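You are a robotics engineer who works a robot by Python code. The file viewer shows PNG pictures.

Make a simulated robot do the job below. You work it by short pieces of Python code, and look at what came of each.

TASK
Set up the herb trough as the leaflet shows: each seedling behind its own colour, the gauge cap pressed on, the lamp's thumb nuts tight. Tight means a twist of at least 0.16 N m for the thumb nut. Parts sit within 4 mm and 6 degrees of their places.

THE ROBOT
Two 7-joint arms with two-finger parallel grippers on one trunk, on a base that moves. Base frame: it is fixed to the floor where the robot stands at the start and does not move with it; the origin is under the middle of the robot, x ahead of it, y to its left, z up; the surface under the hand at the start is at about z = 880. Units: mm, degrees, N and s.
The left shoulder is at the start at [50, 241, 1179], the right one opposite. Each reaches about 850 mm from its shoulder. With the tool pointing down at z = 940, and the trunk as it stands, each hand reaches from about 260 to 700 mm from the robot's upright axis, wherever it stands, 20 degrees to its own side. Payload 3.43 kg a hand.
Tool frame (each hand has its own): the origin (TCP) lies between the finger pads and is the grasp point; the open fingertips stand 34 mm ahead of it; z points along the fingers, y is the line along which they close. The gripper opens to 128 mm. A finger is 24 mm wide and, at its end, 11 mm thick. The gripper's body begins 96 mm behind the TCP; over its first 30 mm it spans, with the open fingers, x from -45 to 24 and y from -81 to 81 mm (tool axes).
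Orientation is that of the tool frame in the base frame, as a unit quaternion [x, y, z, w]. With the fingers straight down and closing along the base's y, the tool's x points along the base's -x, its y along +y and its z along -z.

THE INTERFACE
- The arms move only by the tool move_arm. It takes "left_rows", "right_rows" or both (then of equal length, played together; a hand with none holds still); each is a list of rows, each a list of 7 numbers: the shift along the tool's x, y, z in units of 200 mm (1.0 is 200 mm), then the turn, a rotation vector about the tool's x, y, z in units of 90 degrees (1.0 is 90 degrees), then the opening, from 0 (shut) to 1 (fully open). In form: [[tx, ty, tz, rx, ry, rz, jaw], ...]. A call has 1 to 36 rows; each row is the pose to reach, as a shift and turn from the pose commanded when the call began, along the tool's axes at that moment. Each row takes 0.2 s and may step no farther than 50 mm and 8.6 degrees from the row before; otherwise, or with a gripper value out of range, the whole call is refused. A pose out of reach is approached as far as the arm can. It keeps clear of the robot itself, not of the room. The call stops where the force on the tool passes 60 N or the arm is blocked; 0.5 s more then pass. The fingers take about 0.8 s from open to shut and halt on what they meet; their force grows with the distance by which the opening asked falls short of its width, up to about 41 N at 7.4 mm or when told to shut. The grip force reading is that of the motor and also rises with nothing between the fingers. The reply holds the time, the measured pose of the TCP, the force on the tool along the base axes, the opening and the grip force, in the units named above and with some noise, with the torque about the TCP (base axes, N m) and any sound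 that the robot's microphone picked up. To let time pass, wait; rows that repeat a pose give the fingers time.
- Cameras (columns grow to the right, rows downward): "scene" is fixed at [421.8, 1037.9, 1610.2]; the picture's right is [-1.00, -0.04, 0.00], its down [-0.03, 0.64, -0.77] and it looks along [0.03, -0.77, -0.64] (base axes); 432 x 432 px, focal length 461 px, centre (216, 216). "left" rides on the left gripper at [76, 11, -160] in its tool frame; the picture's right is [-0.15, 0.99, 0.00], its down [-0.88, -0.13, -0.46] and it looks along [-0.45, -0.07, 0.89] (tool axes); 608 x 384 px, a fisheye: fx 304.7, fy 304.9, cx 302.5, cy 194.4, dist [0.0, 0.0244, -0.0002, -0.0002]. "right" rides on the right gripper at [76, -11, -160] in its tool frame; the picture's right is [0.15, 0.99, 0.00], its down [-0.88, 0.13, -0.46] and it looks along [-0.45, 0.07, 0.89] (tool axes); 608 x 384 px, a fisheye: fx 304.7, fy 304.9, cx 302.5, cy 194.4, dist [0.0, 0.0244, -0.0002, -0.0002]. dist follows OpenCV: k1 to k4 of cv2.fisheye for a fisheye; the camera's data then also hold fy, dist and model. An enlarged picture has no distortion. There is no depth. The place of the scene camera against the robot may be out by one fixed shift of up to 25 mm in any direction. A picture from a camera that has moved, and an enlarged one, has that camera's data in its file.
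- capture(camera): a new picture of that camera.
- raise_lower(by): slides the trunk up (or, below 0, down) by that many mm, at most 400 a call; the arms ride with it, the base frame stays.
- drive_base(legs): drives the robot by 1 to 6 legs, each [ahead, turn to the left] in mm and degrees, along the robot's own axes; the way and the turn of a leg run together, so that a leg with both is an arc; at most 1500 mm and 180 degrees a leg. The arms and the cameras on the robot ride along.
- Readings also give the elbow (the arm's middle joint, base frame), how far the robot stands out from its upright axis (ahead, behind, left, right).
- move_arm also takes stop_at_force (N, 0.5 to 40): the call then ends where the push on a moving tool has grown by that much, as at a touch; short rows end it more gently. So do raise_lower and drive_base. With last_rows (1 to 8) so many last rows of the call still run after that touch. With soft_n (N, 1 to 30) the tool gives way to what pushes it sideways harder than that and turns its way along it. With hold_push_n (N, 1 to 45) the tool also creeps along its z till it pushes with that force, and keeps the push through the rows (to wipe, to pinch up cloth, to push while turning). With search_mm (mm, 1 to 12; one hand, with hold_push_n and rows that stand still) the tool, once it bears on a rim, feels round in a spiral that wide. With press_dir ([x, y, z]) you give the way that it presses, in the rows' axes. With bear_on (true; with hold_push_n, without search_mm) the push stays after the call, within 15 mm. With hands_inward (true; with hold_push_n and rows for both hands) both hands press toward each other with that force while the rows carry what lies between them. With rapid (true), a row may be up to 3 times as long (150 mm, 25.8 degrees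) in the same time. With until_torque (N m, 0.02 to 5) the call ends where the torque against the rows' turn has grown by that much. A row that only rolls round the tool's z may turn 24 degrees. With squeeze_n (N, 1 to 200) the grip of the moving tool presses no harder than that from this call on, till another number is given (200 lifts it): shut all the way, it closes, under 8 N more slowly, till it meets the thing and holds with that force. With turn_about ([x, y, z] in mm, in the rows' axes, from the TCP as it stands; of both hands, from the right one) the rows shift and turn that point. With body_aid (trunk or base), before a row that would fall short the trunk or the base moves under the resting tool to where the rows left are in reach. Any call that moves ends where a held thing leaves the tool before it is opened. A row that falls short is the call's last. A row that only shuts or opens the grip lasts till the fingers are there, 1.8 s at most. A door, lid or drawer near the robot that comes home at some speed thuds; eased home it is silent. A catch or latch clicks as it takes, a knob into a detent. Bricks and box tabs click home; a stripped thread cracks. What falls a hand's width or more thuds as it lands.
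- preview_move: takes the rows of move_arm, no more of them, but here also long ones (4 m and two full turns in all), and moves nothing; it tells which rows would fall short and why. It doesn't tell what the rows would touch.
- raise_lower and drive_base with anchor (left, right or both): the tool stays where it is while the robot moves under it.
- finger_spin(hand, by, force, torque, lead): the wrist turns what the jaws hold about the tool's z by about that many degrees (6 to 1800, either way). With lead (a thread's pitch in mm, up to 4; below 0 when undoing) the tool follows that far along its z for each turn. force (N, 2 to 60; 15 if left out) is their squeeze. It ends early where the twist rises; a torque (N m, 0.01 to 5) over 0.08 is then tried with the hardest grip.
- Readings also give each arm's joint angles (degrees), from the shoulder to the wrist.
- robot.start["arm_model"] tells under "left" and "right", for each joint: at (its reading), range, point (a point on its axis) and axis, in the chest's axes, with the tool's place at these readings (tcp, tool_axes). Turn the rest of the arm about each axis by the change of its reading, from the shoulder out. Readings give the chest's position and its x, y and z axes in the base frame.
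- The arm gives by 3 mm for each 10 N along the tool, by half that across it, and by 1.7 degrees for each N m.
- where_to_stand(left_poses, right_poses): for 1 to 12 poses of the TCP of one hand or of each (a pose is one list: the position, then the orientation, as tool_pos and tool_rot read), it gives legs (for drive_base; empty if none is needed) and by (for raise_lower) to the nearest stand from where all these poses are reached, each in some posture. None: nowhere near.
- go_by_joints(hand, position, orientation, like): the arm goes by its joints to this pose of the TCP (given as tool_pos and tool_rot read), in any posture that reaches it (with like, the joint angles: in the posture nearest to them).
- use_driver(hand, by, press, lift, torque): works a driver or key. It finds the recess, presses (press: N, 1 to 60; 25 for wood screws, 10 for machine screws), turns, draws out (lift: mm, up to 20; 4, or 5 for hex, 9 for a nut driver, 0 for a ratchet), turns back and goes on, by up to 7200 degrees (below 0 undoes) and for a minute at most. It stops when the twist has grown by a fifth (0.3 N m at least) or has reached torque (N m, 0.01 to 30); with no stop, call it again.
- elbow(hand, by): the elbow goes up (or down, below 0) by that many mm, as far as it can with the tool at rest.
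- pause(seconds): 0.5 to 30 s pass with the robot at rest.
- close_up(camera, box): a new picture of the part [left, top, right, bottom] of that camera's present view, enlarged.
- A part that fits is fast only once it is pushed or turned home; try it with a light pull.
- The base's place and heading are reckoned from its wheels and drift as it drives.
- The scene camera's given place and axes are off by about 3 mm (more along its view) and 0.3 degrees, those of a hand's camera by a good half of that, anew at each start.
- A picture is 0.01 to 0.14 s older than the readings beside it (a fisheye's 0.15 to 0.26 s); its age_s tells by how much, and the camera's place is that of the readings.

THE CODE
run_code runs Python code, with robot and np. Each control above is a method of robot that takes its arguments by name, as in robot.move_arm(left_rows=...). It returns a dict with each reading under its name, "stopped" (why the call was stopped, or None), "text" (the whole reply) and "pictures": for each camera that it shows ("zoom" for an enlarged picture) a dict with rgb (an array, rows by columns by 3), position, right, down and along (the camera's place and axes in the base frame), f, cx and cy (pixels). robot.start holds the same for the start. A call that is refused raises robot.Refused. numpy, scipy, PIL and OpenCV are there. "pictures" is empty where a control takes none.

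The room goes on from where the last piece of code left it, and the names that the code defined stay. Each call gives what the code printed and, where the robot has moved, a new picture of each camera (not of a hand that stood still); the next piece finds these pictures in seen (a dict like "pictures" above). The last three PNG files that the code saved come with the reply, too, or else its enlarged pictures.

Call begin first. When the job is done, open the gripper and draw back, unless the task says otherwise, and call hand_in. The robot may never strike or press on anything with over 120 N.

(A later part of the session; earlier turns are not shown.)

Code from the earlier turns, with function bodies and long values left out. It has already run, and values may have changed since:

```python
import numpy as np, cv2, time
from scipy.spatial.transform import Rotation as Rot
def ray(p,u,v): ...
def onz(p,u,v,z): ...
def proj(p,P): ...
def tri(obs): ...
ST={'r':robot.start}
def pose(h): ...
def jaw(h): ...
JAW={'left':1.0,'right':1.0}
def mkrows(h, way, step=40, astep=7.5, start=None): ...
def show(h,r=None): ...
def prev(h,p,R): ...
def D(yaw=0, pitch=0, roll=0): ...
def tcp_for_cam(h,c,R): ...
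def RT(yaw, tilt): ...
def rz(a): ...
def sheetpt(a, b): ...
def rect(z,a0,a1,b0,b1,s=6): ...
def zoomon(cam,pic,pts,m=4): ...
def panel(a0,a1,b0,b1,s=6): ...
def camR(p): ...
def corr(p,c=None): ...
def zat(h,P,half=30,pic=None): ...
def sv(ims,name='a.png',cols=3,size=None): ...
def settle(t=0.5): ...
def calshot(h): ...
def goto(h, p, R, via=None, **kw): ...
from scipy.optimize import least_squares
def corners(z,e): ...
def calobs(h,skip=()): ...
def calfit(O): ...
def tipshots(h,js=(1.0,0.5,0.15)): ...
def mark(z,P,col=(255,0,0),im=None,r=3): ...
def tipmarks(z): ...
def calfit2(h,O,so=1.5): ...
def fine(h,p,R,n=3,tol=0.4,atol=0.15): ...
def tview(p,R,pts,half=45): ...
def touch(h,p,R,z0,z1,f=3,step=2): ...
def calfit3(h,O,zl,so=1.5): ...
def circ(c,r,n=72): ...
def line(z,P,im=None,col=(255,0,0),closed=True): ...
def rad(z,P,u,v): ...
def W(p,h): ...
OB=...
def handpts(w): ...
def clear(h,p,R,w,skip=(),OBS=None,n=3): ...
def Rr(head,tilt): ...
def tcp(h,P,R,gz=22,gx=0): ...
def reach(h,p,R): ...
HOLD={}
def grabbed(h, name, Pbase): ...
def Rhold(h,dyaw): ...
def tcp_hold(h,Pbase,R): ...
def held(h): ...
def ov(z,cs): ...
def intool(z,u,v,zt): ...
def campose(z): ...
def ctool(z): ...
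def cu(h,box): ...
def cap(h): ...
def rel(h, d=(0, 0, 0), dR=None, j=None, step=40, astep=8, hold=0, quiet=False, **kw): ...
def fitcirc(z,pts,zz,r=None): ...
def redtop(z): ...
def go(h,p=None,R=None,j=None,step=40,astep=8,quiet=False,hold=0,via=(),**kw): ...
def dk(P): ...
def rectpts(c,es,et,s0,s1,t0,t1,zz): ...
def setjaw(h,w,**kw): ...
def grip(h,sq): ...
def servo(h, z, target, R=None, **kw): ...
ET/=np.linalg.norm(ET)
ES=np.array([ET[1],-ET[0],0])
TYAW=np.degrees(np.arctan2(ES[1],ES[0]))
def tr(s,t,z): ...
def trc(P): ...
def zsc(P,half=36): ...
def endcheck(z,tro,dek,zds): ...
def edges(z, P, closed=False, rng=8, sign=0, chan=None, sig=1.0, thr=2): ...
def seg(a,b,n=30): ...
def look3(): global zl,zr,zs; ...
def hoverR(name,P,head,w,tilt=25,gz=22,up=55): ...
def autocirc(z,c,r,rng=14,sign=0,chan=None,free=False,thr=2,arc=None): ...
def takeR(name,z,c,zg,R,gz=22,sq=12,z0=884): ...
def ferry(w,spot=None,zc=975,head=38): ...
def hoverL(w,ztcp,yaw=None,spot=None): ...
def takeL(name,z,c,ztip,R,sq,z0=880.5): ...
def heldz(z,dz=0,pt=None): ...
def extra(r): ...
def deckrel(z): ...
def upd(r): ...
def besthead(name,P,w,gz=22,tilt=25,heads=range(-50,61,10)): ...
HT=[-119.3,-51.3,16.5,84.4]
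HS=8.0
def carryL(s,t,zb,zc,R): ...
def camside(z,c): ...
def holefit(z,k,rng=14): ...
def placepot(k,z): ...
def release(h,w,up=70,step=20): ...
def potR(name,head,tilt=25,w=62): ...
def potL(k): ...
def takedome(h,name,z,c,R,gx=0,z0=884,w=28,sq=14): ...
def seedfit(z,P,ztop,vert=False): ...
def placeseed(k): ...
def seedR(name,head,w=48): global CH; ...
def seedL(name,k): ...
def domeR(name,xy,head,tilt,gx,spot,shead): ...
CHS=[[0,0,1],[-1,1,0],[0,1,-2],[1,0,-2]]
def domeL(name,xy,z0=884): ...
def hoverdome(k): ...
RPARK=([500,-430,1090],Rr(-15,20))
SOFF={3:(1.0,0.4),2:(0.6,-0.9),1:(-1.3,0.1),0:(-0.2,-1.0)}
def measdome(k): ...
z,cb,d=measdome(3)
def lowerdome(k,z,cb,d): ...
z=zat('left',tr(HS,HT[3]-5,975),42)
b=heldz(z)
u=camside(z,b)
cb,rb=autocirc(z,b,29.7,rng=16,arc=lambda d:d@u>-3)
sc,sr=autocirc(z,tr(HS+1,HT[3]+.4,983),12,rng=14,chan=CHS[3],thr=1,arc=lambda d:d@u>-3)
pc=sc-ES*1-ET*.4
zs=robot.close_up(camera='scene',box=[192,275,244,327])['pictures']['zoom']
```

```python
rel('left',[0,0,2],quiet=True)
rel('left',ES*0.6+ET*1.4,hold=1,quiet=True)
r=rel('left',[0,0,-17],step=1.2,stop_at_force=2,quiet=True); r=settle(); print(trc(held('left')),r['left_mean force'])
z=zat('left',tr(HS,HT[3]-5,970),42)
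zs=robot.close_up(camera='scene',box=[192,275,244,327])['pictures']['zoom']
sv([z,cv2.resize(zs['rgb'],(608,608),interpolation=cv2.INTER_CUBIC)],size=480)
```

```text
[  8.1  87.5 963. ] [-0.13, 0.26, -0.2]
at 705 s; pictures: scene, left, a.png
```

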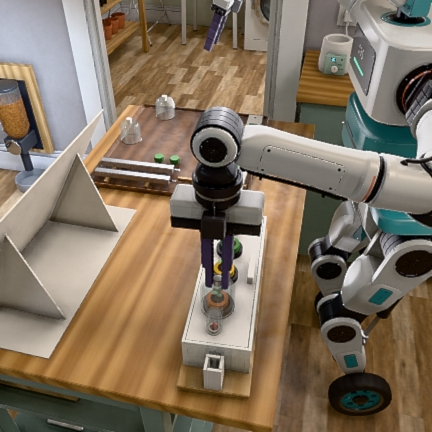

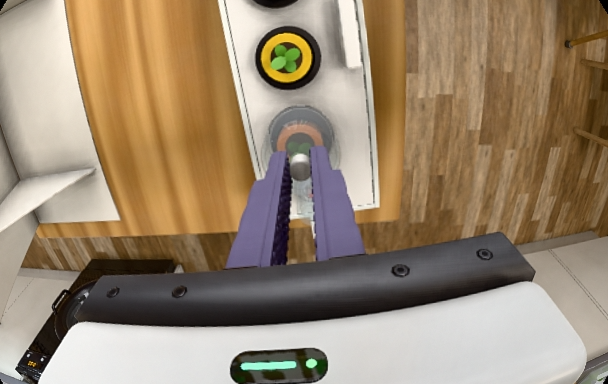

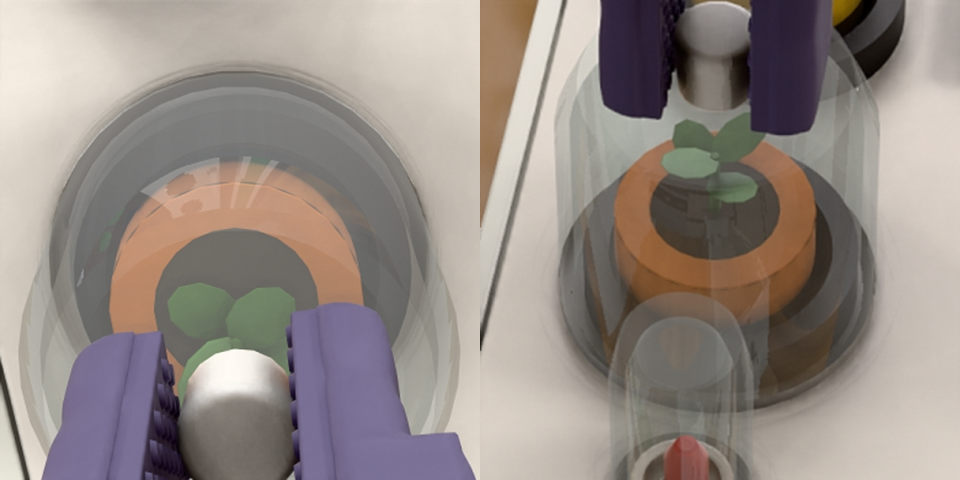

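```python
release('left',28,85)
def measdome(k,half=62,zc=1000):
    z=zat('left',tr(HS,HT[k],zc),half)
    b=heldz(z); u=camside(z,b)
    cb,rb=autocirc(z,b,29.7,rng=12,arc=lambda d:d@u>0)
    sc,sr=autocirc(z,tr(HS+SOFF[k][0],HT[k]+SOFF[k][1],983),12,rng=14,chan=CHS[k],thr=0.8,arc=lambda d:d@u>-4)
    pc=sc-ES*SOFF[k][0]-ET*SOFF[k][1]; pc[2]=972
    d=pc-cb;d[2]=0;print('pred',trc(b),'base',trc(cb),'pot',trc(pc),'shift',d)
    im=ov(z,[(cb,rb),(pc,25.5,(255,0,0)),(pc-[0,0,10],25.5,(255,0,0)),(sc,12,(255,255,0))])
    return z,cb,d,im
def placedome(k):
    carryL(HS,HT[k],1008,1045,HOLD['left']['R'])
    z,cb,d,im1=measdome(k); sv([im1]); assert np.linalg.norm(d)<4.5
    rel('left',d,quiet=True)
    r=rel('left',[0,0,976-cb[2]],step=6,stop_at_force=2,quiet=True); settle()
    z,cb,d,im2=measdome(k,44,978); sv([im1,im2],size=400); assert np.linalg.norm(d)<3
    rel('left',d,hold=1,quiet=True)
    r=rel('left',[0,0,-19],step=1.3,stop_at_force=2,quiet=True)
    r=settle(); zb=held('left')[2]; print('dome base',trc(held('left')),r['left_mean force'])
    z2=zat('left',tr(HS,HT[k]-5,970),44); sv([im1,im2,z2],size=400)
    return zb
go('left',[480,100,1120],D(90+TYAW),quiet=True)
domeL('dome1P',[481.5,-118])
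zb=placedome(2)
```

```text
left t 714.1 pos [ 481.  -120.7 1001.7] z [0.001, 0.001, -1.0] y [-0.993, 0.119, -0.001] F [0.8, -1.0, -0.3] T [-0.02, 0.02, 0.02] w 28.5 gf 0.1 stop: None
circle [480.7, -117.51, 952.3] r 7.63 inliers 23 / 24
circle [480.7, -117.53, 884.0] r 29.7 inliers 14 / 17
jaw left 28.5
felt stopped in row 9 (le [2.3 1.6 0.3]
left t 720.8 pos [ 481.5 -115.3  976.8] z [0.003, -0.0, -1.0] y [-0.993, 0.117, -0.003] F [0.3, -1.4, 0.0] T [0.01, 0.05, 0.0] w 14.7 gf 11.1 stop: None
left t 727.6 pos [ 439.6  454.9 1099.2] z [-0.001, -0.001, -1.0] y [-0.993, 0.121, 0.001] F [0.3, 0.7, -0.4] T [0.0, 0.01, 0.0] w 14.7 gf 11.5 stop: None
circle [439.36, 452.7, 1006.66] r 29.7 inliers 22 / 35
circle [437.88, 451.94, 983.0] r 12 inliers 24 / 43
pred [  10.5   17.7 1006.7] base [  10.6   15.6 1006.7] pot [  8.6  15.5 972. ] shift [-2.   0.2  0. ]
circle [438.53, 453.7, 976.03] r 29.7 inliers 23 / 36
circle [437.75, 453.37, 983.0] r 12 inliers 40 / 44
pred [  9.4  18.4 976. ] base [  9.6  16.4 976. ] pot [  8.3  16.9 972. ] shift [-1.3  0.6  0. ]
dome base [  9.1  17.6 962.1] [-0.05, 0.01, 0.04]
at 735 s; pictures: scene, left, c.png, a.png
```

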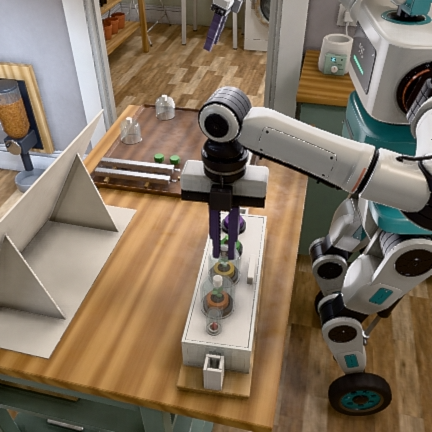

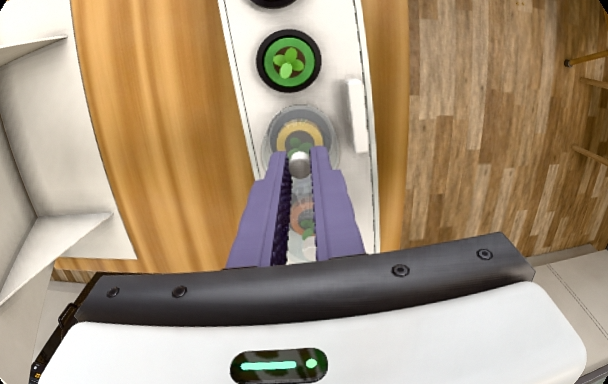

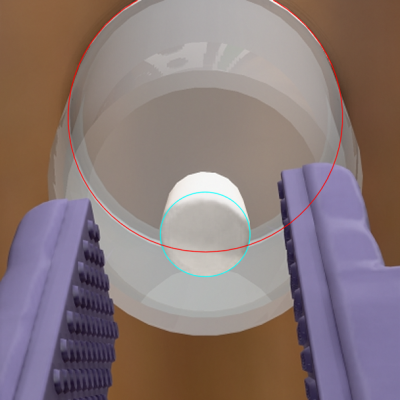

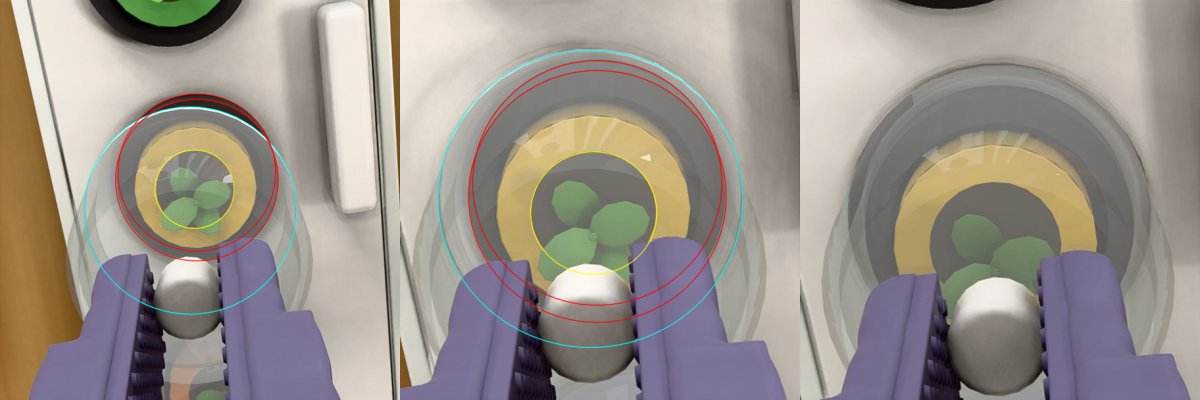

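```python
release('left',28,85)
go('left',[440,470,1140],D(90+TYAW),quiet=True)
domeR('dome2',[648,-296],-5,12,-2,[495,-40,884.],20)
domeR('dome4',[730.5,-149],8,25,-6,[485,-115,884.],10)
go('right',*RPARK)
```

```text
circle [645.5, -295.88, 952.3] r 7.69 inliers 72 / 72
jaw right 28.3
felt stopped in row 9 (ri [-0.2  0.2  0.1]
right t 748.3 pos [ 642.2 -295.4  977.5] z [0.204, -0.023, -0.979] y [-0.089, -0.996, 0.005] F [-0.1, -0.5, 0.4] T [0.0, 0.0, -0.03] w 14.5 gf 11.9 stop: None
right t 751.9 pos [ 490.3  -42.9 1064.1] z [0.2, 0.082, -0.976] y [0.344, -0.939, -0.008] F [0.4, -0.1, 0.2] T [0.01, -0.01, 0.02] w 14.5 gf 12.0 stop: None
set down [495.7 -40.  884.1] stopped in row 9 (right hand):
jaw right 29.5
circle [728.42, -147.41, 952.3] r 7.74 inliers 64 / 72
jaw right 27.9
felt stopped in row 8 (ri [ 0.3 -2.   1.1]
right t 769.1 pos [ 721.3 -150.7  978.8] z [0.418, 0.061, -0.906] y [0.143, -0.99, -0.001] F [-0.4, 0.6, -0.4] T [0.0, 0.01, 0.02] w 14.7 gf 11.4 stop: None
right t 772.3 pos [ 475.8 -117.7 1060.6] z [0.419, 0.073, -0.905] y [0.177, -0.984, 0.003] F [0.7, 1.4, -0.2] T [0.04, 0.02, 0.0] w 14.7 gf 11.5 stop: None
set down [ 485.2 -115.6  885.8] stopped in row 6 (right hand):
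jaw right 30.4
right t 780.4 pos [ 499.  -431.  1087.6] z [0.333, -0.083, -0.939] y [-0.255, -0.967, -0.005] F [-0.1, 0.5, -0.2] T [0.02, -0.05, 0.02] w 30.4 gf 0.2 stop: None
at 780 s; pictures: scene, right, left, c.png
```

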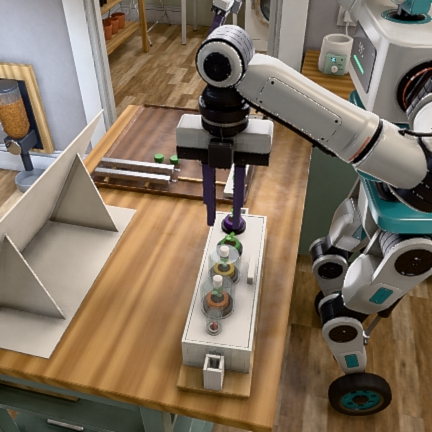

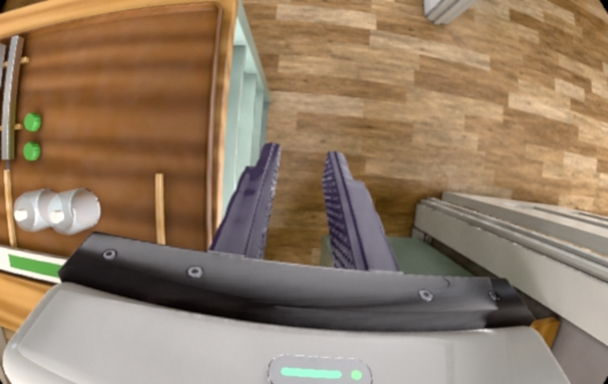

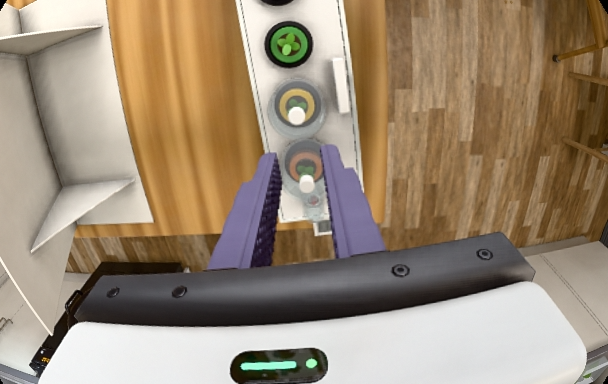

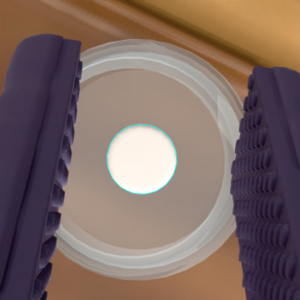

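```python
domeL('dome2P',[495.7,-40])
zb=placedome(1)
```

```text
left t 785.1 pos [ 494.7  -40.1 1002.9] z [-0.001, 0.001, -1.0] y [-0.993, 0.12, 0.001] F [-1.0, 0.2, 0.4] T [0.03, -0.02, 0.02] w 28.6 gf 0.1 stop: None
circle [495.13, -38.76, 952.3] r 7.5 inliers 32 / 34
circle [495.11, -38.95, 884.0] r 29.7 inliers 18 / 20
jaw left 28.6
felt stopped in row 7 (le [-1.6 -1.4 -0.4]
left t 791.3 pos [493.3 -40.3 974.2] z [0.003, -0.0, -1.0] y [-0.993, 0.121, -0.003] F [-0.6, -0.3, -0.1] T [0.0, 0.0, 0.0] w 14.4 gf 11.7 stop: None
left t 797.7 pos [ 430.   387.6 1098.2] z [0.004, -0.002, -1.0] y [-0.993, 0.121, -0.004] F [-0.5, -0.4, -0.7] T [0.01, 0.02, 0.02] w 14.4 gf 11.8 stop: None
circle [429.3, 387.09, 1008.15] r 29.7 inliers 24 / 36
circle [427.42, 388.08, 983.0] r 12 inliers 42 / 44
pred [   8.7  -50.2 1008.2] base [   8.4  -50.8 1008.2] pot [  7.7 -50.1 972. ] shift [-0.6  0.7  0. ]
circle [429.66, 388.71, 975.39] r 29.7 inliers 30 / 36
circle [428.33, 387.58, 983.0] r 12 inliers 42 / 43
pred [  8.6 -49.  975.4] base [  8.5 -49.1 975.4] pot [  8.6 -50.5 972. ] shift [-0.  -1.4  0. ]
dome base [  7.7 -49.8 960.1] [-0.29, 0.54, -0.18]
at 805 s; pictures: scene, left, c.png, a.png
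```

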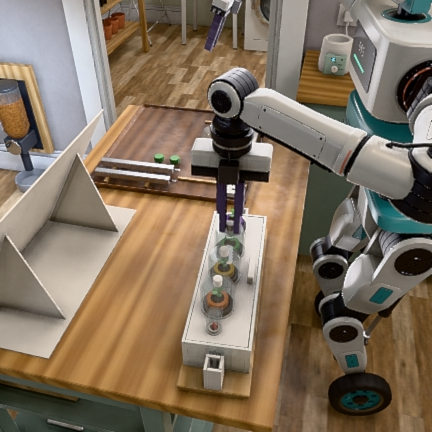

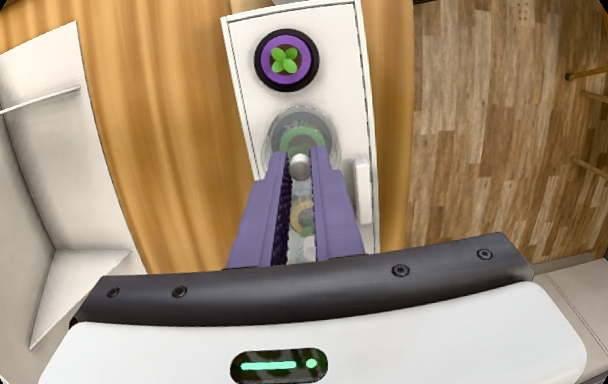

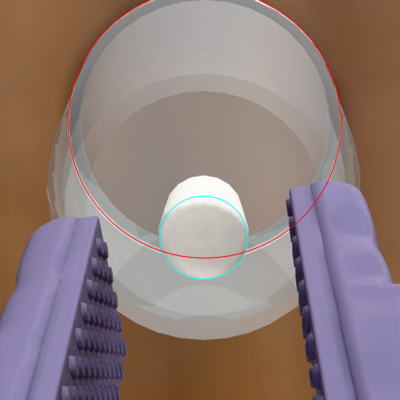

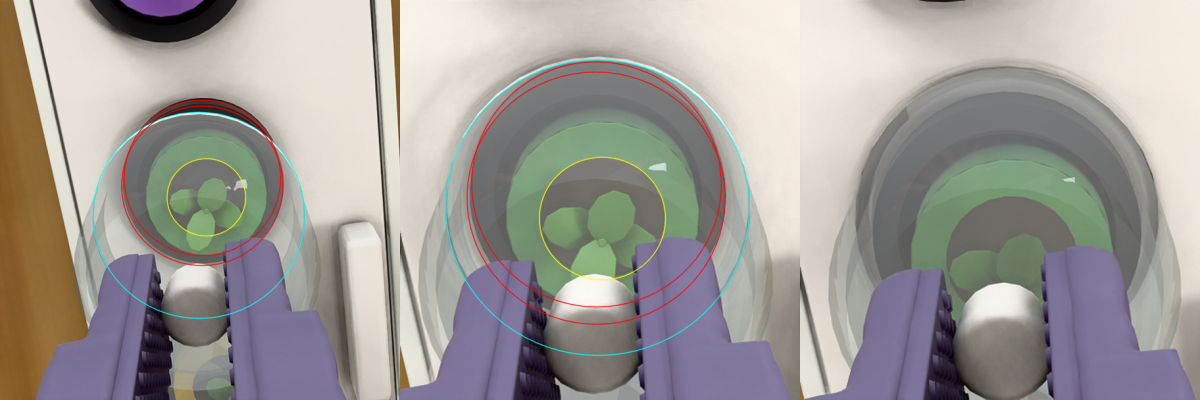

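```python
release('left',28,85)
go('left',[480,100,1120],D(90+TYAW),quiet=True)
domeL('dome4P',[485,-115.5])
zb=placedome(0)
```

```text
left t 812.7 pos [ 486.3 -117.  1003.7] z [0.004, 0.001, -1.0] y [-0.993, 0.12, -0.004] F [-0.1, -0.9, 0.4] T [0.0, 0.01, -0.02] w 28.3 gf 0.0 stop: None
circle [485.09, -114.93, 952.3] r 7.6 inliers 32 / 33
circle [485.04, -114.73, 884.0] r 29.7 inliers 16 / 18
jaw left 28.3
felt stopped in row 8 (le [-0.6  0.7  0.4]
left t 819.4 pos [ 484.8 -114.7  976. ] z [-0.004, -0.001, -1.0] y [-0.994, 0.11, 0.004] F [-0.5, -0.3, 0.2] T [-0.01, -0.03, 0.0] w 14.2 gf 12.1 stop: None
left t 825.6 pos [ 421.2  318.3 1098.9] z [0.0, 0.003, -1.0] y [-0.992, 0.123, 0.0] F [0.5, 0.0, 0.7] T [0.01, 0.01, -0.05] w 14.2 gf 12.0 stop: None
circle [421.49, 319.51, 1008.41] r 29.7 inliers 23 / 36
circle [421.36, 317.42, 983.0] r 12 inliers 43 / 44
pred [   7.9 -119.1 1008.4] base [   8.6 -118.8 1008.4] pot [   8.9 -119.9  972. ] shift [ 0.2 -1.1  0. ]
circle [421.64, 319.77, 974.19] r 29.7 inliers 32 / 36
circle [420.93, 317.29, 983.0] r 12 inliers 44 / 44
pred [   7.9 -119.4  974.2] base [   8.7 -118.5  974.2] pot [   8.5 -120.1  972. ] shift [-0.4 -1.5  0. ]
dome base [   8.  -119.5  961.4] [0.1, 0.19, -0.28]
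at 832 s; pictures: scene, left, c.png, a.png
```

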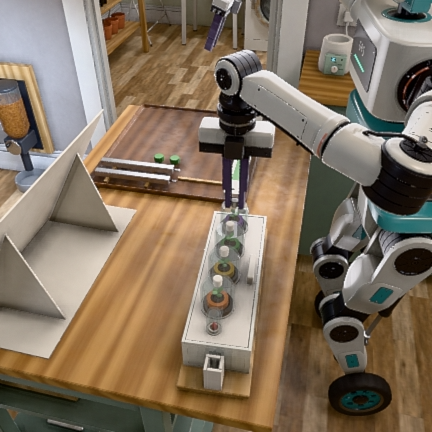

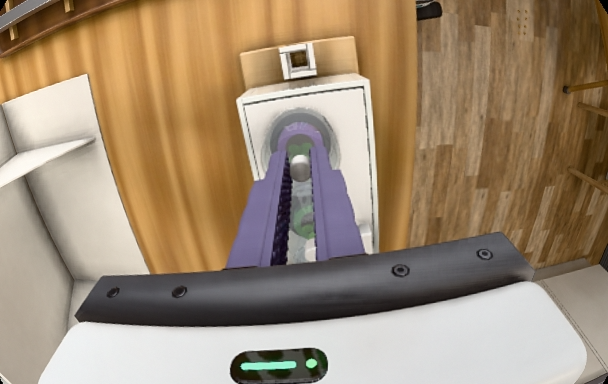

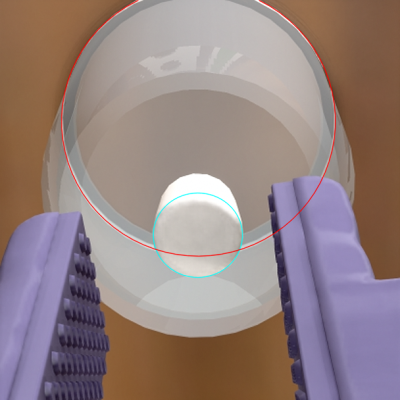

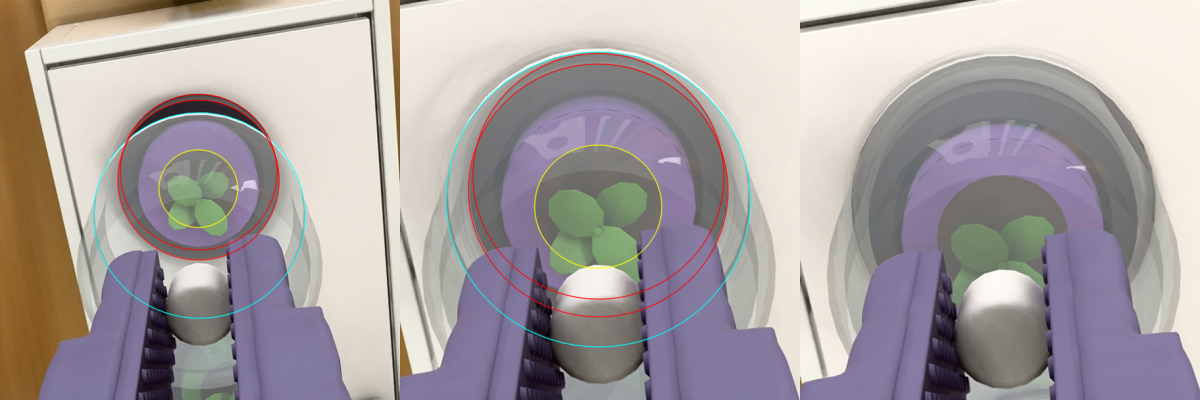

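```python
release('left',28,95)
go('left',[500,100,1120],D(90+TYAW),j=1.0,quiet=True,squeeze_n=200)
go('left',[640,30,1020],Rr(-12,32)); settle(); pic=cap('left')
PA=[zat('left',[590,55,905],55,pic),zat('left',[770,20,905],55,pic)]
go('left',[560,60,1010],Rr(-12,45)); settle(); pic=cap('left')
PA+=[zat('left',[590,55,905],55,pic),zat('left',[770,20,905],45,pic)]
print(ST['r']['left_joint angles'])
sv(PA,cols=2)
```

```text
left t 839.3 pos [ 640.7   29.  1020.4] z [0.52, -0.109, -0.847] y [-0.203, -0.979, 0.002] F [-0.2, 0.0, 0.3] T [0.03, 0.0, 0.02] w 128.1 gf 0.1 stop: None
left t 840.8 pos [ 560.6   60.9 1010. ] z [0.692, -0.148, -0.706] y [-0.208, -0.978, 0.002] F [0.1, -0.1, -0.2] T [-0.01, 0.01, 0.0] w 128.1 gf 0.1 stop: None
[99.8, 29.8, -105.8, 110.8, -131.8, 64.8, 83.3]
at 841 s; pictures: scene, left, a.png
```

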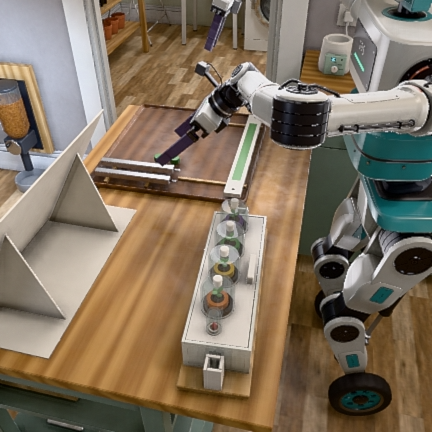

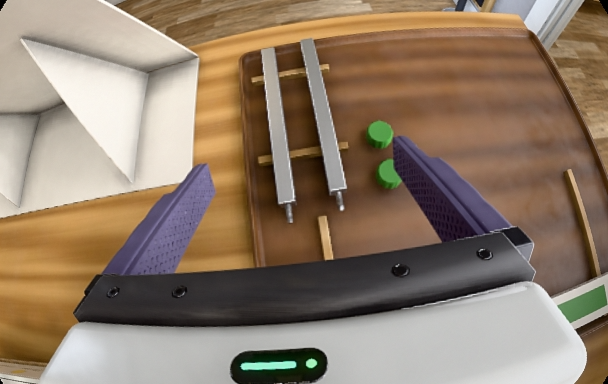

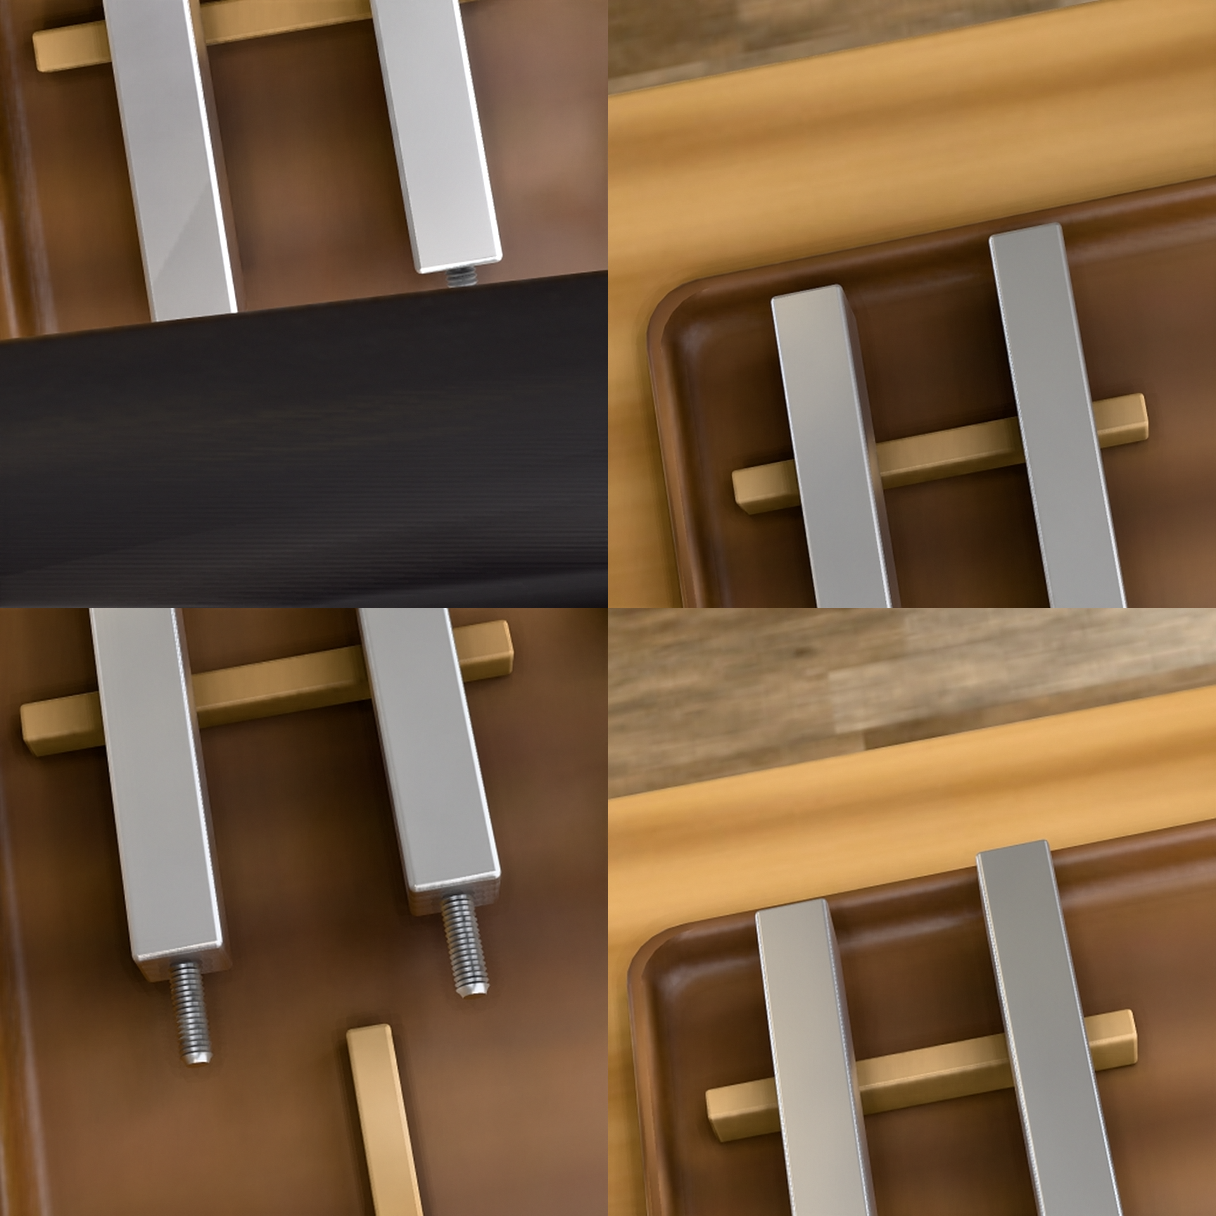

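```python
a,b,c,d=PA
M={'A_nearL':[(a,415,271),(c,411,281)],'A_nearR':[(a,502,259),(c,500,267)],'A_farL':[(b,381,236),(d,368,246)],'A_farR':[(b,452,223),(d,440,232)],'B_farL':[(b,163,297),(d,147,303)],'B_farR':[(b,233,285),(d,218,291)],
'rest':[(a,33,33),(c,21,98)],'rest2':[(b,536,393),(d,526,401)]}
for k,o in M.items(): print(k,*tri(o))
for zz in(909,):
    PAc=np.array([onz(c,411,281,zz),onz(c,500,267,zz),onz(d,440,232,zz),onz(d,368,246,zz)])
    PBc=np.array([onz(c,133,352,zz),onz(c,223,338,zz),onz(d,218,291,zz),onz(d,147,303,zz)])
    for P in(PAc,PBc):
        n=(P[0]+P[1])/2;f=(P[2]+P[3])/2;print(n,f,'len',np.linalg.norm(f-n).round(1),'w',np.linalg.norm(P[0]-P[1]).round(1),np.linalg.norm(P[2]-P[3]).round(1),'yaw',np.degrees(np.arctan2(*(f-n)[1::-1])).round(2))
print('stud tips',onz(c,473,384,901),onz(c,197,451,901),'stud w',onz(c,447,340,901),onz(c,483,335,901))
```

```text
A_nearL [586.8  35.  907.4] [0.7 0.7]
A_nearR [583.9  19.7 907.6] [0.9 0.9]
A_farL [785.3   0.7 905.6] [0.8 0.8]
A_farR [782.1 -14.7 906.1] [0.8 0.8]
B_farL [789.5  50.1 906.2] [0.8 0.8]
B_farR [786.5  34.7 906. ] [0.8 0.8]
rest [652.8  91.8 890.9] [0.7 0.7]
rest2 [746.  -21.2 890.5] [0.7 0.7]
[585.1  28.3 909. ] [780.7  -5.5 909. ] len 198.5 w 15.3 15.6 yaw -9.8
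[589.2  77.  909. ] [785.3  43.3 909. ] len 199.0 w 15.7 15.6 yaw -9.76
stud tips [567.9  31.3 901. ] [572.4  80.  901. ] stud w [576.7  32.8 901. ] [575.5  26.7 901. ]
at 841 s; pictures: none, as the robot has not moved
```

```python
PD=np.array([np.cos(np.radians(-9.8)),np.sin(np.radians(-9.8)),0])
PN={'A':np.array([585.9,27.7,899]),'B':np.array([590.1,76.7,899])}
Rg=Rr(-9.8,45)
def Rup(head): return D(head,45)
print((Rg*rz(180)).apply(Rg.inv().apply(PD)), ((Rg*rz(180)).inv()*Rup(-9.8)).magnitude())
GD=72
pg=tcp('left',PN['B']+PD*GD,Rg,30,-2);print(pg,clear('left',pg,Rg,30,OBS={k:OB[k] for k in('nut1','nut2')}))
ptb=Rg.inv().apply(PN['B']+PD*200-pg);print(ptb)
def prevway(h,way):
    rows=mkrows(h,[(np.array(p,float),R,JAW[h]) for p,R in way],step=120,astep=25); t=robot.preview_move(**{h+'_rows':rows})['text']; print(len(rows),t)
base=[(pg,Rg),([560,20,1140],Rg),([560,20,1140],Rg*rz(90)),([560,20,1140],Rg*rz(179))]
for t,hd in((187,0),(187,90),(-187,90),(-187,-90),(-187,0)):
    R=Rup(hd+TYAW); p1=tr(0,t,1050)-R.apply(ptb); p2=tr(0,t,892)-R.apply(ptb); print(t,hd,p2)
    prevway('left',base+[(p1,R),(p2,R)])
```

```text
[ 0. -0. -1.] 2.643163043261747e-16
[641.5  67.8 921.6] ([(54.1, 'nut2'), (56.6, 'nut1')], 'lowest', np.float64(889.1))
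[ 88.5  -0.  120.5]
187 0 [ 426.7  626.9 1039.8]
19 left hand would fall short: row 16, 17, 18, 19 (row 16: joint 7 at its end (1 is at the shoulder); short by 45.0 mm and 0.0 degrees; another posture of the arm reaches the last pose; with body_aid the robot looks for a place from which the rows are in reach)
187 90 [ 446.5  601.7 1039.8]
18 every row is in reach
-187 90 [ 402.2  230.4 1039.8]
17 every row is in reach
-187 -90 [ 407.5  275.3 1039.8]
17 left hand would fall short: row 12, 13, 14 (row 12: joint 6, 7 at its end (1 is at the shoulder); short by 6.0 mm and 26.0 degrees; another posture of the arm reaches the last pose; with body_aid the robot looks for a place from which the rows are in reach)
-187 0 [ 382.4  255.5 1039.8]
16 left hand would fall short: row 15, 16 (row 15: joint 4 at its end (1 is at the shoulder); short by 67.0 mm and 0.0 degrees; the last pose is in reach with the trunk moved by -150.0 mm; with body_aid the robot looks for a place from which the rows are in reach)
at 841 s; pictures: scene
```

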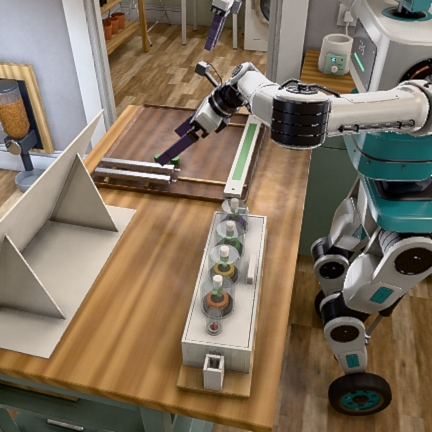

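```python
PL=np.array([-PD[1],PD[0],0])
def hoverpost(name):
    pg=tcp('left',PN[name]+PD*GD,Rg,30,-2)
    go('left',pg+[0,0,90],Rg,j=30/128,quiet=True); go('left',pg+[0,0,45],Rg,hold=1,quiet=True); setjaw('left',30); settle(); show('left')
    z=zat('left',PN[name]+PD*120+[0,0,8],80)
    out=[];im=z['rgb'].copy()
    for sg in(-1,1):
        e,i=edges(z,seg(PN[name]+PD*100+PL*8*sg+[0,0,8],PN[name]+PD*195+PL*8*sg+[0,0,8],30),rng=12,chan=[0,0,1],sign=0,thr=6)
        P=np.array([onz(z,u,v,906.5) for u,v in e])-PN[name]; s=P@PD;t=P@PL
        f=least_squares(lambda x:x[0]+x[1]*(s-GD)-t,[8*sg,0],loss='cauchy',f_scale=.2); out.append(f.x); print(sg,f.x.round(4).tolist(),(np.abs(f.fun)<.3).sum(),len(s))
        for u,v in e: cv2.circle(im,(int(u),int(v)),1,(255,0,0),-1)
    e,i=edges(z,seg(PN[name]+PD*200-PL*5+[0,0,8],PN[name]+PD*200+PL*5+[0,0,8],8),rng=14,chan=[0,0,1],thr=6)
    send=np.median([(onz(z,u,v,906.5)-PN[name])@PD for u,v in e]); print('end',send)
    for u,v in e: cv2.circle(im,(int(u),int(v)),1,(0,255,0),-1)
    sv([im]); m=np.mean(out,0)
    return z,PN[name]+PD*(GD+send-200)+PL*m[0],np.degrees(m[1])
z,G,dy=hoverpost('B');print(G,dy)
```

```text
jaw left 29.5
left t 844.4 pos [640.1  67.7 967. ] z [0.698, -0.12, -0.706] y [-0.169, -0.986, 0.001] F [-0.4, 0.9, -0.6] T [0.01, 0.02, 0.02] w 29.5 gf 0.0 stop: None
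-1 [-8.2794, 0.0002] 29 30
1 [7.5862, 0.0028] 30 30
end 199.3063680411614
[660.3  64.2 899. ] 0.08516461318274901
at 844 s; pictures: scene, left, a.png
```

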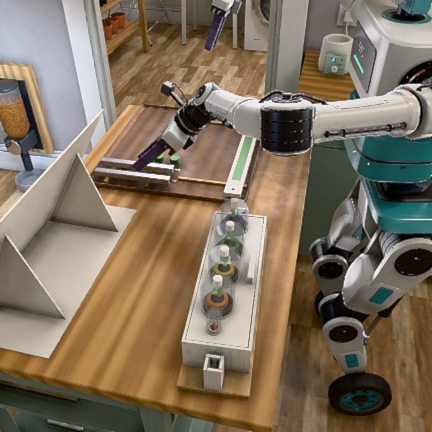

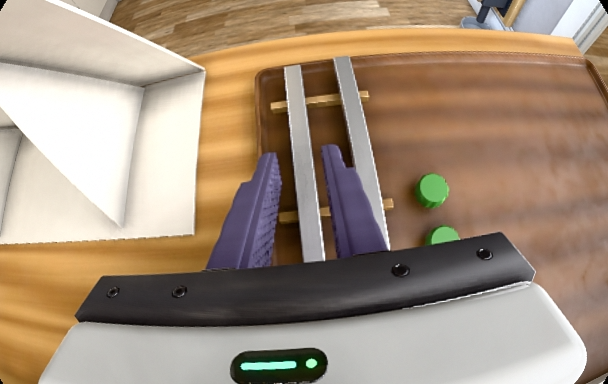

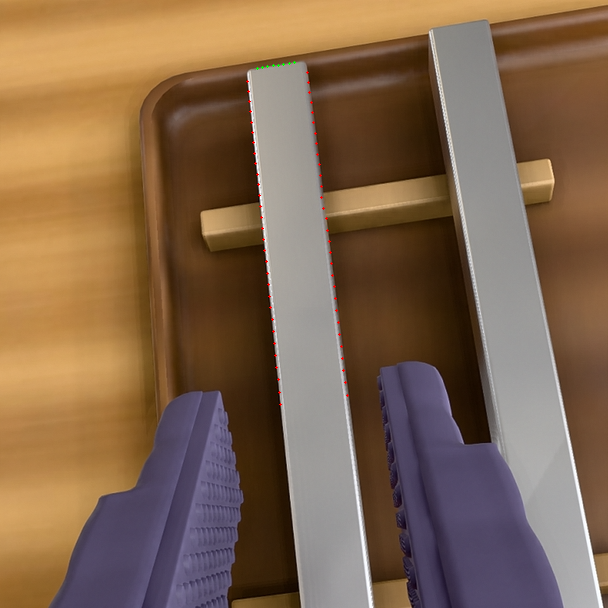

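```python
def takepost(z,G,dy):
    R=rz(dy)*Rg; p=tcp('left',G,R,30,-2)
    servo('left',z,p+[0,0,22],R,step=12,quiet=True)
    r=rel('left',[0,0,-22],step=4,stop_at_force=3,quiet=True); assert not r['stopped']
    grip('left',200)
    za=cap('left'); 
    HOLD['left']=dict(name='post',pt=ptb.copy(),R=R)
    rel('left',[0,0,30],step=8,quiet=True); r=settle(); print(r['left_mean force'],r['left_torque']); zb=cap('left')
    rel('left',[0,0,90],step=20,quiet=True)
    go('left',[560,20,1140],Rg,step=25,quiet=True)
    go('left',[560,20,1140],Rg*rz(90),quiet=True,astep=7)
    r=go('left',[560,20,1140],Rg*rz(180),astep=7); print(r['left_joint angles']); settle()
    zc=cap('left'); sv([za,zb,zc]); return za,zb,zc
za,zb,zc=takepost(z,G,dy)
```

```text
left t 848.2 pos [642.   66.2 921.7] z [0.692, -0.117, -0.712] y [-0.169, -0.986, -0.003] F [0.7, 0.2, -0.7] T [0.0, 0.04, -0.02] w 14.8 gf 41.0 stop: None
[-0.34, -0.01, -0.41] [-0.01, 0.04, 0.0]
left t 859.4 pos [ 560.3   20.3 1139.7] z [0.698, -0.122, -0.706] y [0.17, 0.986, -0.003] F [-0.1, -0.2, 0.1] T [-0.01, 0.05, -0.04] w 14.8 gf 40.8 stop: None
[128.1, 18.6, -113.6, 103.3, -102.6, 59.7, -98.4]
at 860 s; pictures: scene, left, a.png
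```

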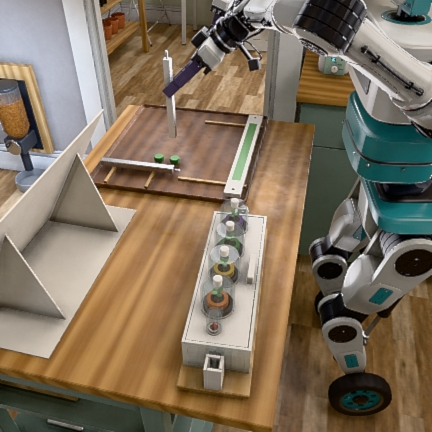

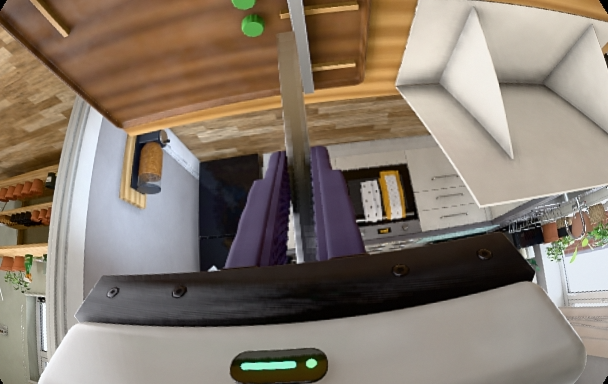

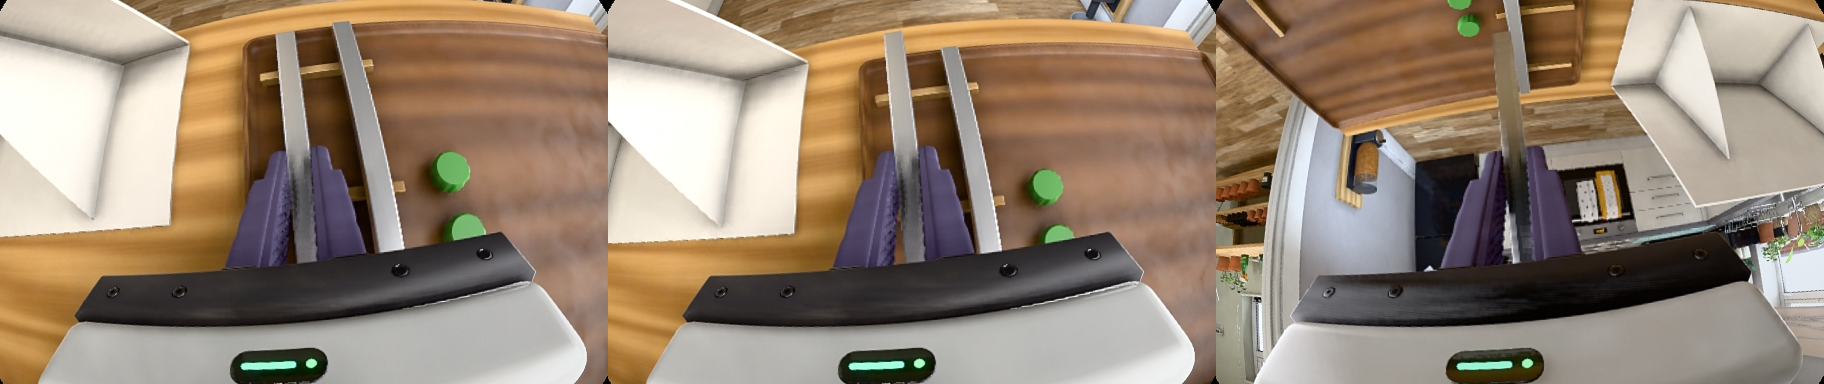

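```python
RU=rz(90+TYAW+9.8)*Rg*rz(180)
def pt_at(P,R=None): R=R or RU; return np.array(P)-R.apply(HOLD['left']['pt'])
go('left',[520,80,1208],rz(30)*Rg*rz(180),quiet=True)
r=go('left',pt_at(tr(0,-150,1060)),RU); print(r['left_joint angles'],r['left_elbow'])
r=go('left',pt_at(tr(0,187,1060)),RU,step=30); print(r['left_joint angles'],r['left_elbow'])
r=go('left',pt_at(tr(0,187,975)),RU,step=10,hold=1); settle(); print(r['left_joint angles'],r['left_elbow'])
def sq(c,hw,zz=None): c=np.array(c); return np.array([c+ES*a*hw+ET*b*hw for a,b in((-1,-1),(1,-1),(1,1),(-1,1))])
def postview(t,half=34):
    z=zat('left',tr(0,t,960),half); b=heldz(z)
    im=line(z,sq(b,8),col=(0,255,255)); line(z,sq(tr(0,t,948.5),14),im,(255,0,0)); print('bottom',trc(b),z['tool'][1].apply([.7071,0,.7071]).round(4).tolist()); return z,im
z,im=postview(187)
zs=robot.close_up(camera='scene',box=[185,320,245,380])['pictures']['zoom']
sv([z,im,cv2.resize(zs['rgb'],(608,608),interpolation=cv2.INTER_CUBIC)])
```

```text
left t 863.9 pos [ 407.1  267.7 1206.4] z [0.081, 0.705, -0.704] y [-0.994, 0.113, -0.0] F [0.2, 0.0, -0.9] T [0.02, 0.0, 0.0] w 14.8 gf 40.9 stop: None
[147.6, 21.7, -126.9, 103.9, -68.4, 110.2, -40.9] [217.3, 339.3, 1436.7]
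left t 867.5 pos [ 447.1  601.3 1206.6] z [0.083, 0.7, -0.709] y [-0.993, 0.118, -0.0] F [0.4, 0.6, 0.2] T [0.01, 0.02, 0.01] w 14.8 gf 41.1 stop: None
[144.4, 64.7, -129.7, 89.6, -115.4, 106.8, -89.4] [146.1, 515.4, 1310.6]
left t 869.9 pos [ 447.1  600.5 1122.8] z [0.083, 0.7, -0.709] y [-0.993, 0.118, -0.0] F [0.7, -0.3, -0.1] T [-0.01, 0.0, 0.04] w 14.8 gf 41.1 stop: None
[135.7, 70.3, -129.4, 96.6, -119.9, 102.4, -81.4] [141.6, 527.1, 1272.1]
bottom [  0.5 186.5 975. ] [-0.0002, -0.0017, -1.0]
at 870 s; pictures: scene, left, a.png
```

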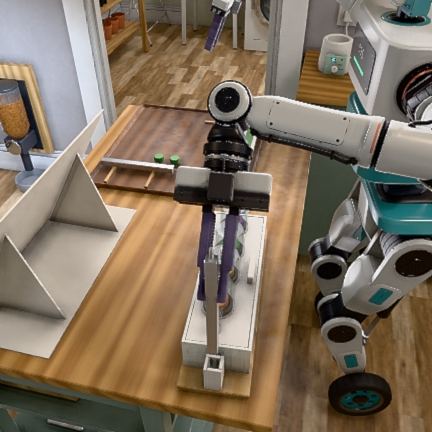

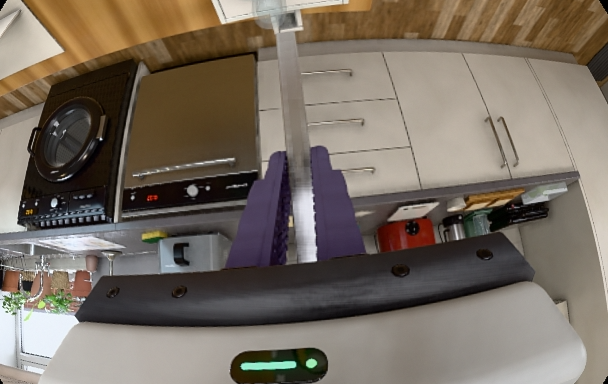

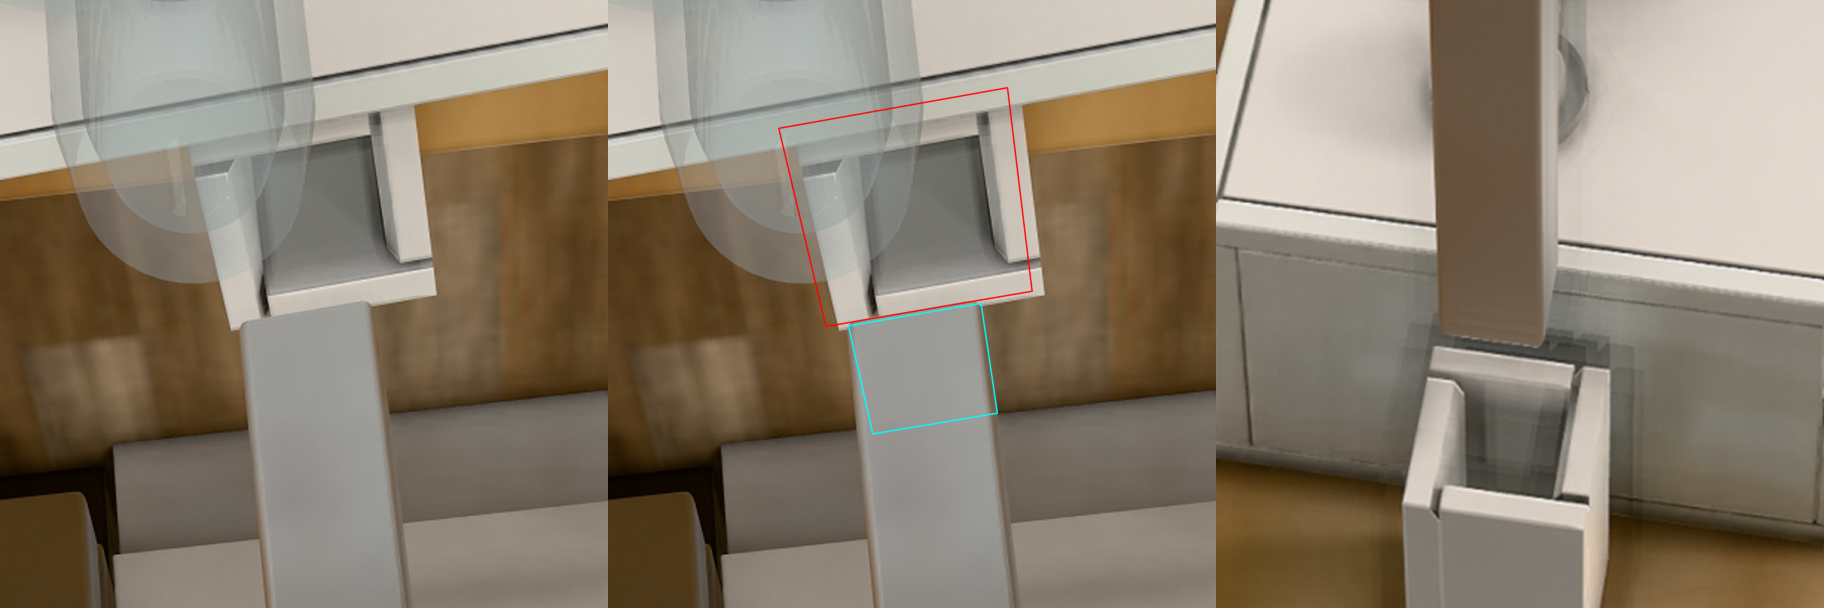

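```python
so=np.array([trc(onz(z,u,v,948.5)) for u,v in((232,330),(436,295))]);print('socket far edge',so)
k=432/608
ss=np.array([trc(onz(zs,u*k,v*k,948.5)) for u,v in((188,502),(392,530))]);print('scene socket',ss)
for zb_ in(973,975,977):
    po=np.array([trc(onz(z,u,v,zb_)) for u,v in((240,324),(371,301))]); ps=np.array([trc(onz(zs,u*k,v*k,zb_)) for u,v in((224,333),(327,347))])
    print(zb_,'hand: ds,dt',(po.mean(0)+[0,8,0]-(so.mean(0)-[0,14,0]))[:2],'scene',((ps.mean(0)-ss.mean(0))/1.04+[0,6,0])[:2])
```

```text
socket far edge [[ 12.3 201.9 948.5]
 [-15.5 201.9 948.5]]
scene socket [[  8.5 190.4 948.5]
 [-24.1 190.2 948.5]]
973 hand: ds,dt [2.3 0.1] scene [ 4.5 -8.5]
975 hand: ds,dt [ 2.2 -1.7] scene [ 4.3 -7.3]
977 hand: ds,dt [ 2.1 -3.4] scene [ 4. -6.]
at 870 s; pictures: none, as the robot has not moved
```

```python
def sraw(box): return dict(robot.close_up(camera='scene',box=box)['pictures']['zoom'])
s1=sraw([178,300,258,380]); s2=sraw([222,110,282,200])
print(s2['rgb'].shape)
im=s2['rgb'].astype(float); m=((im[...,1]-(im[...,0]+im[...,2])/2>15)&(im[...,1]>im[...,0]+10)).astype(np.uint8)
n,lab,st,_=cv2.connectedComponentsWithStats(m);kk=1+np.argmax(st[1:,4])
cn=max(cv2.findContours((lab==kk).astype(np.uint8),cv2.RETR_EXTERNAL,cv2.CHAIN_APPROX_NONE)[0],key=len)
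ap=cv2.approxPolyDP(cn,4,True)[:,0,:];print(ap.tolist())
sv([s1,s2],'b.png')
```

```text
(432, 432, 3)
[[202, 90], [193, 97], [185, 126], [200, 174], [208, 178], [223, 125], [217, 125], [204, 106], [208, 97]]
at 870 s; pictures: b.png
```

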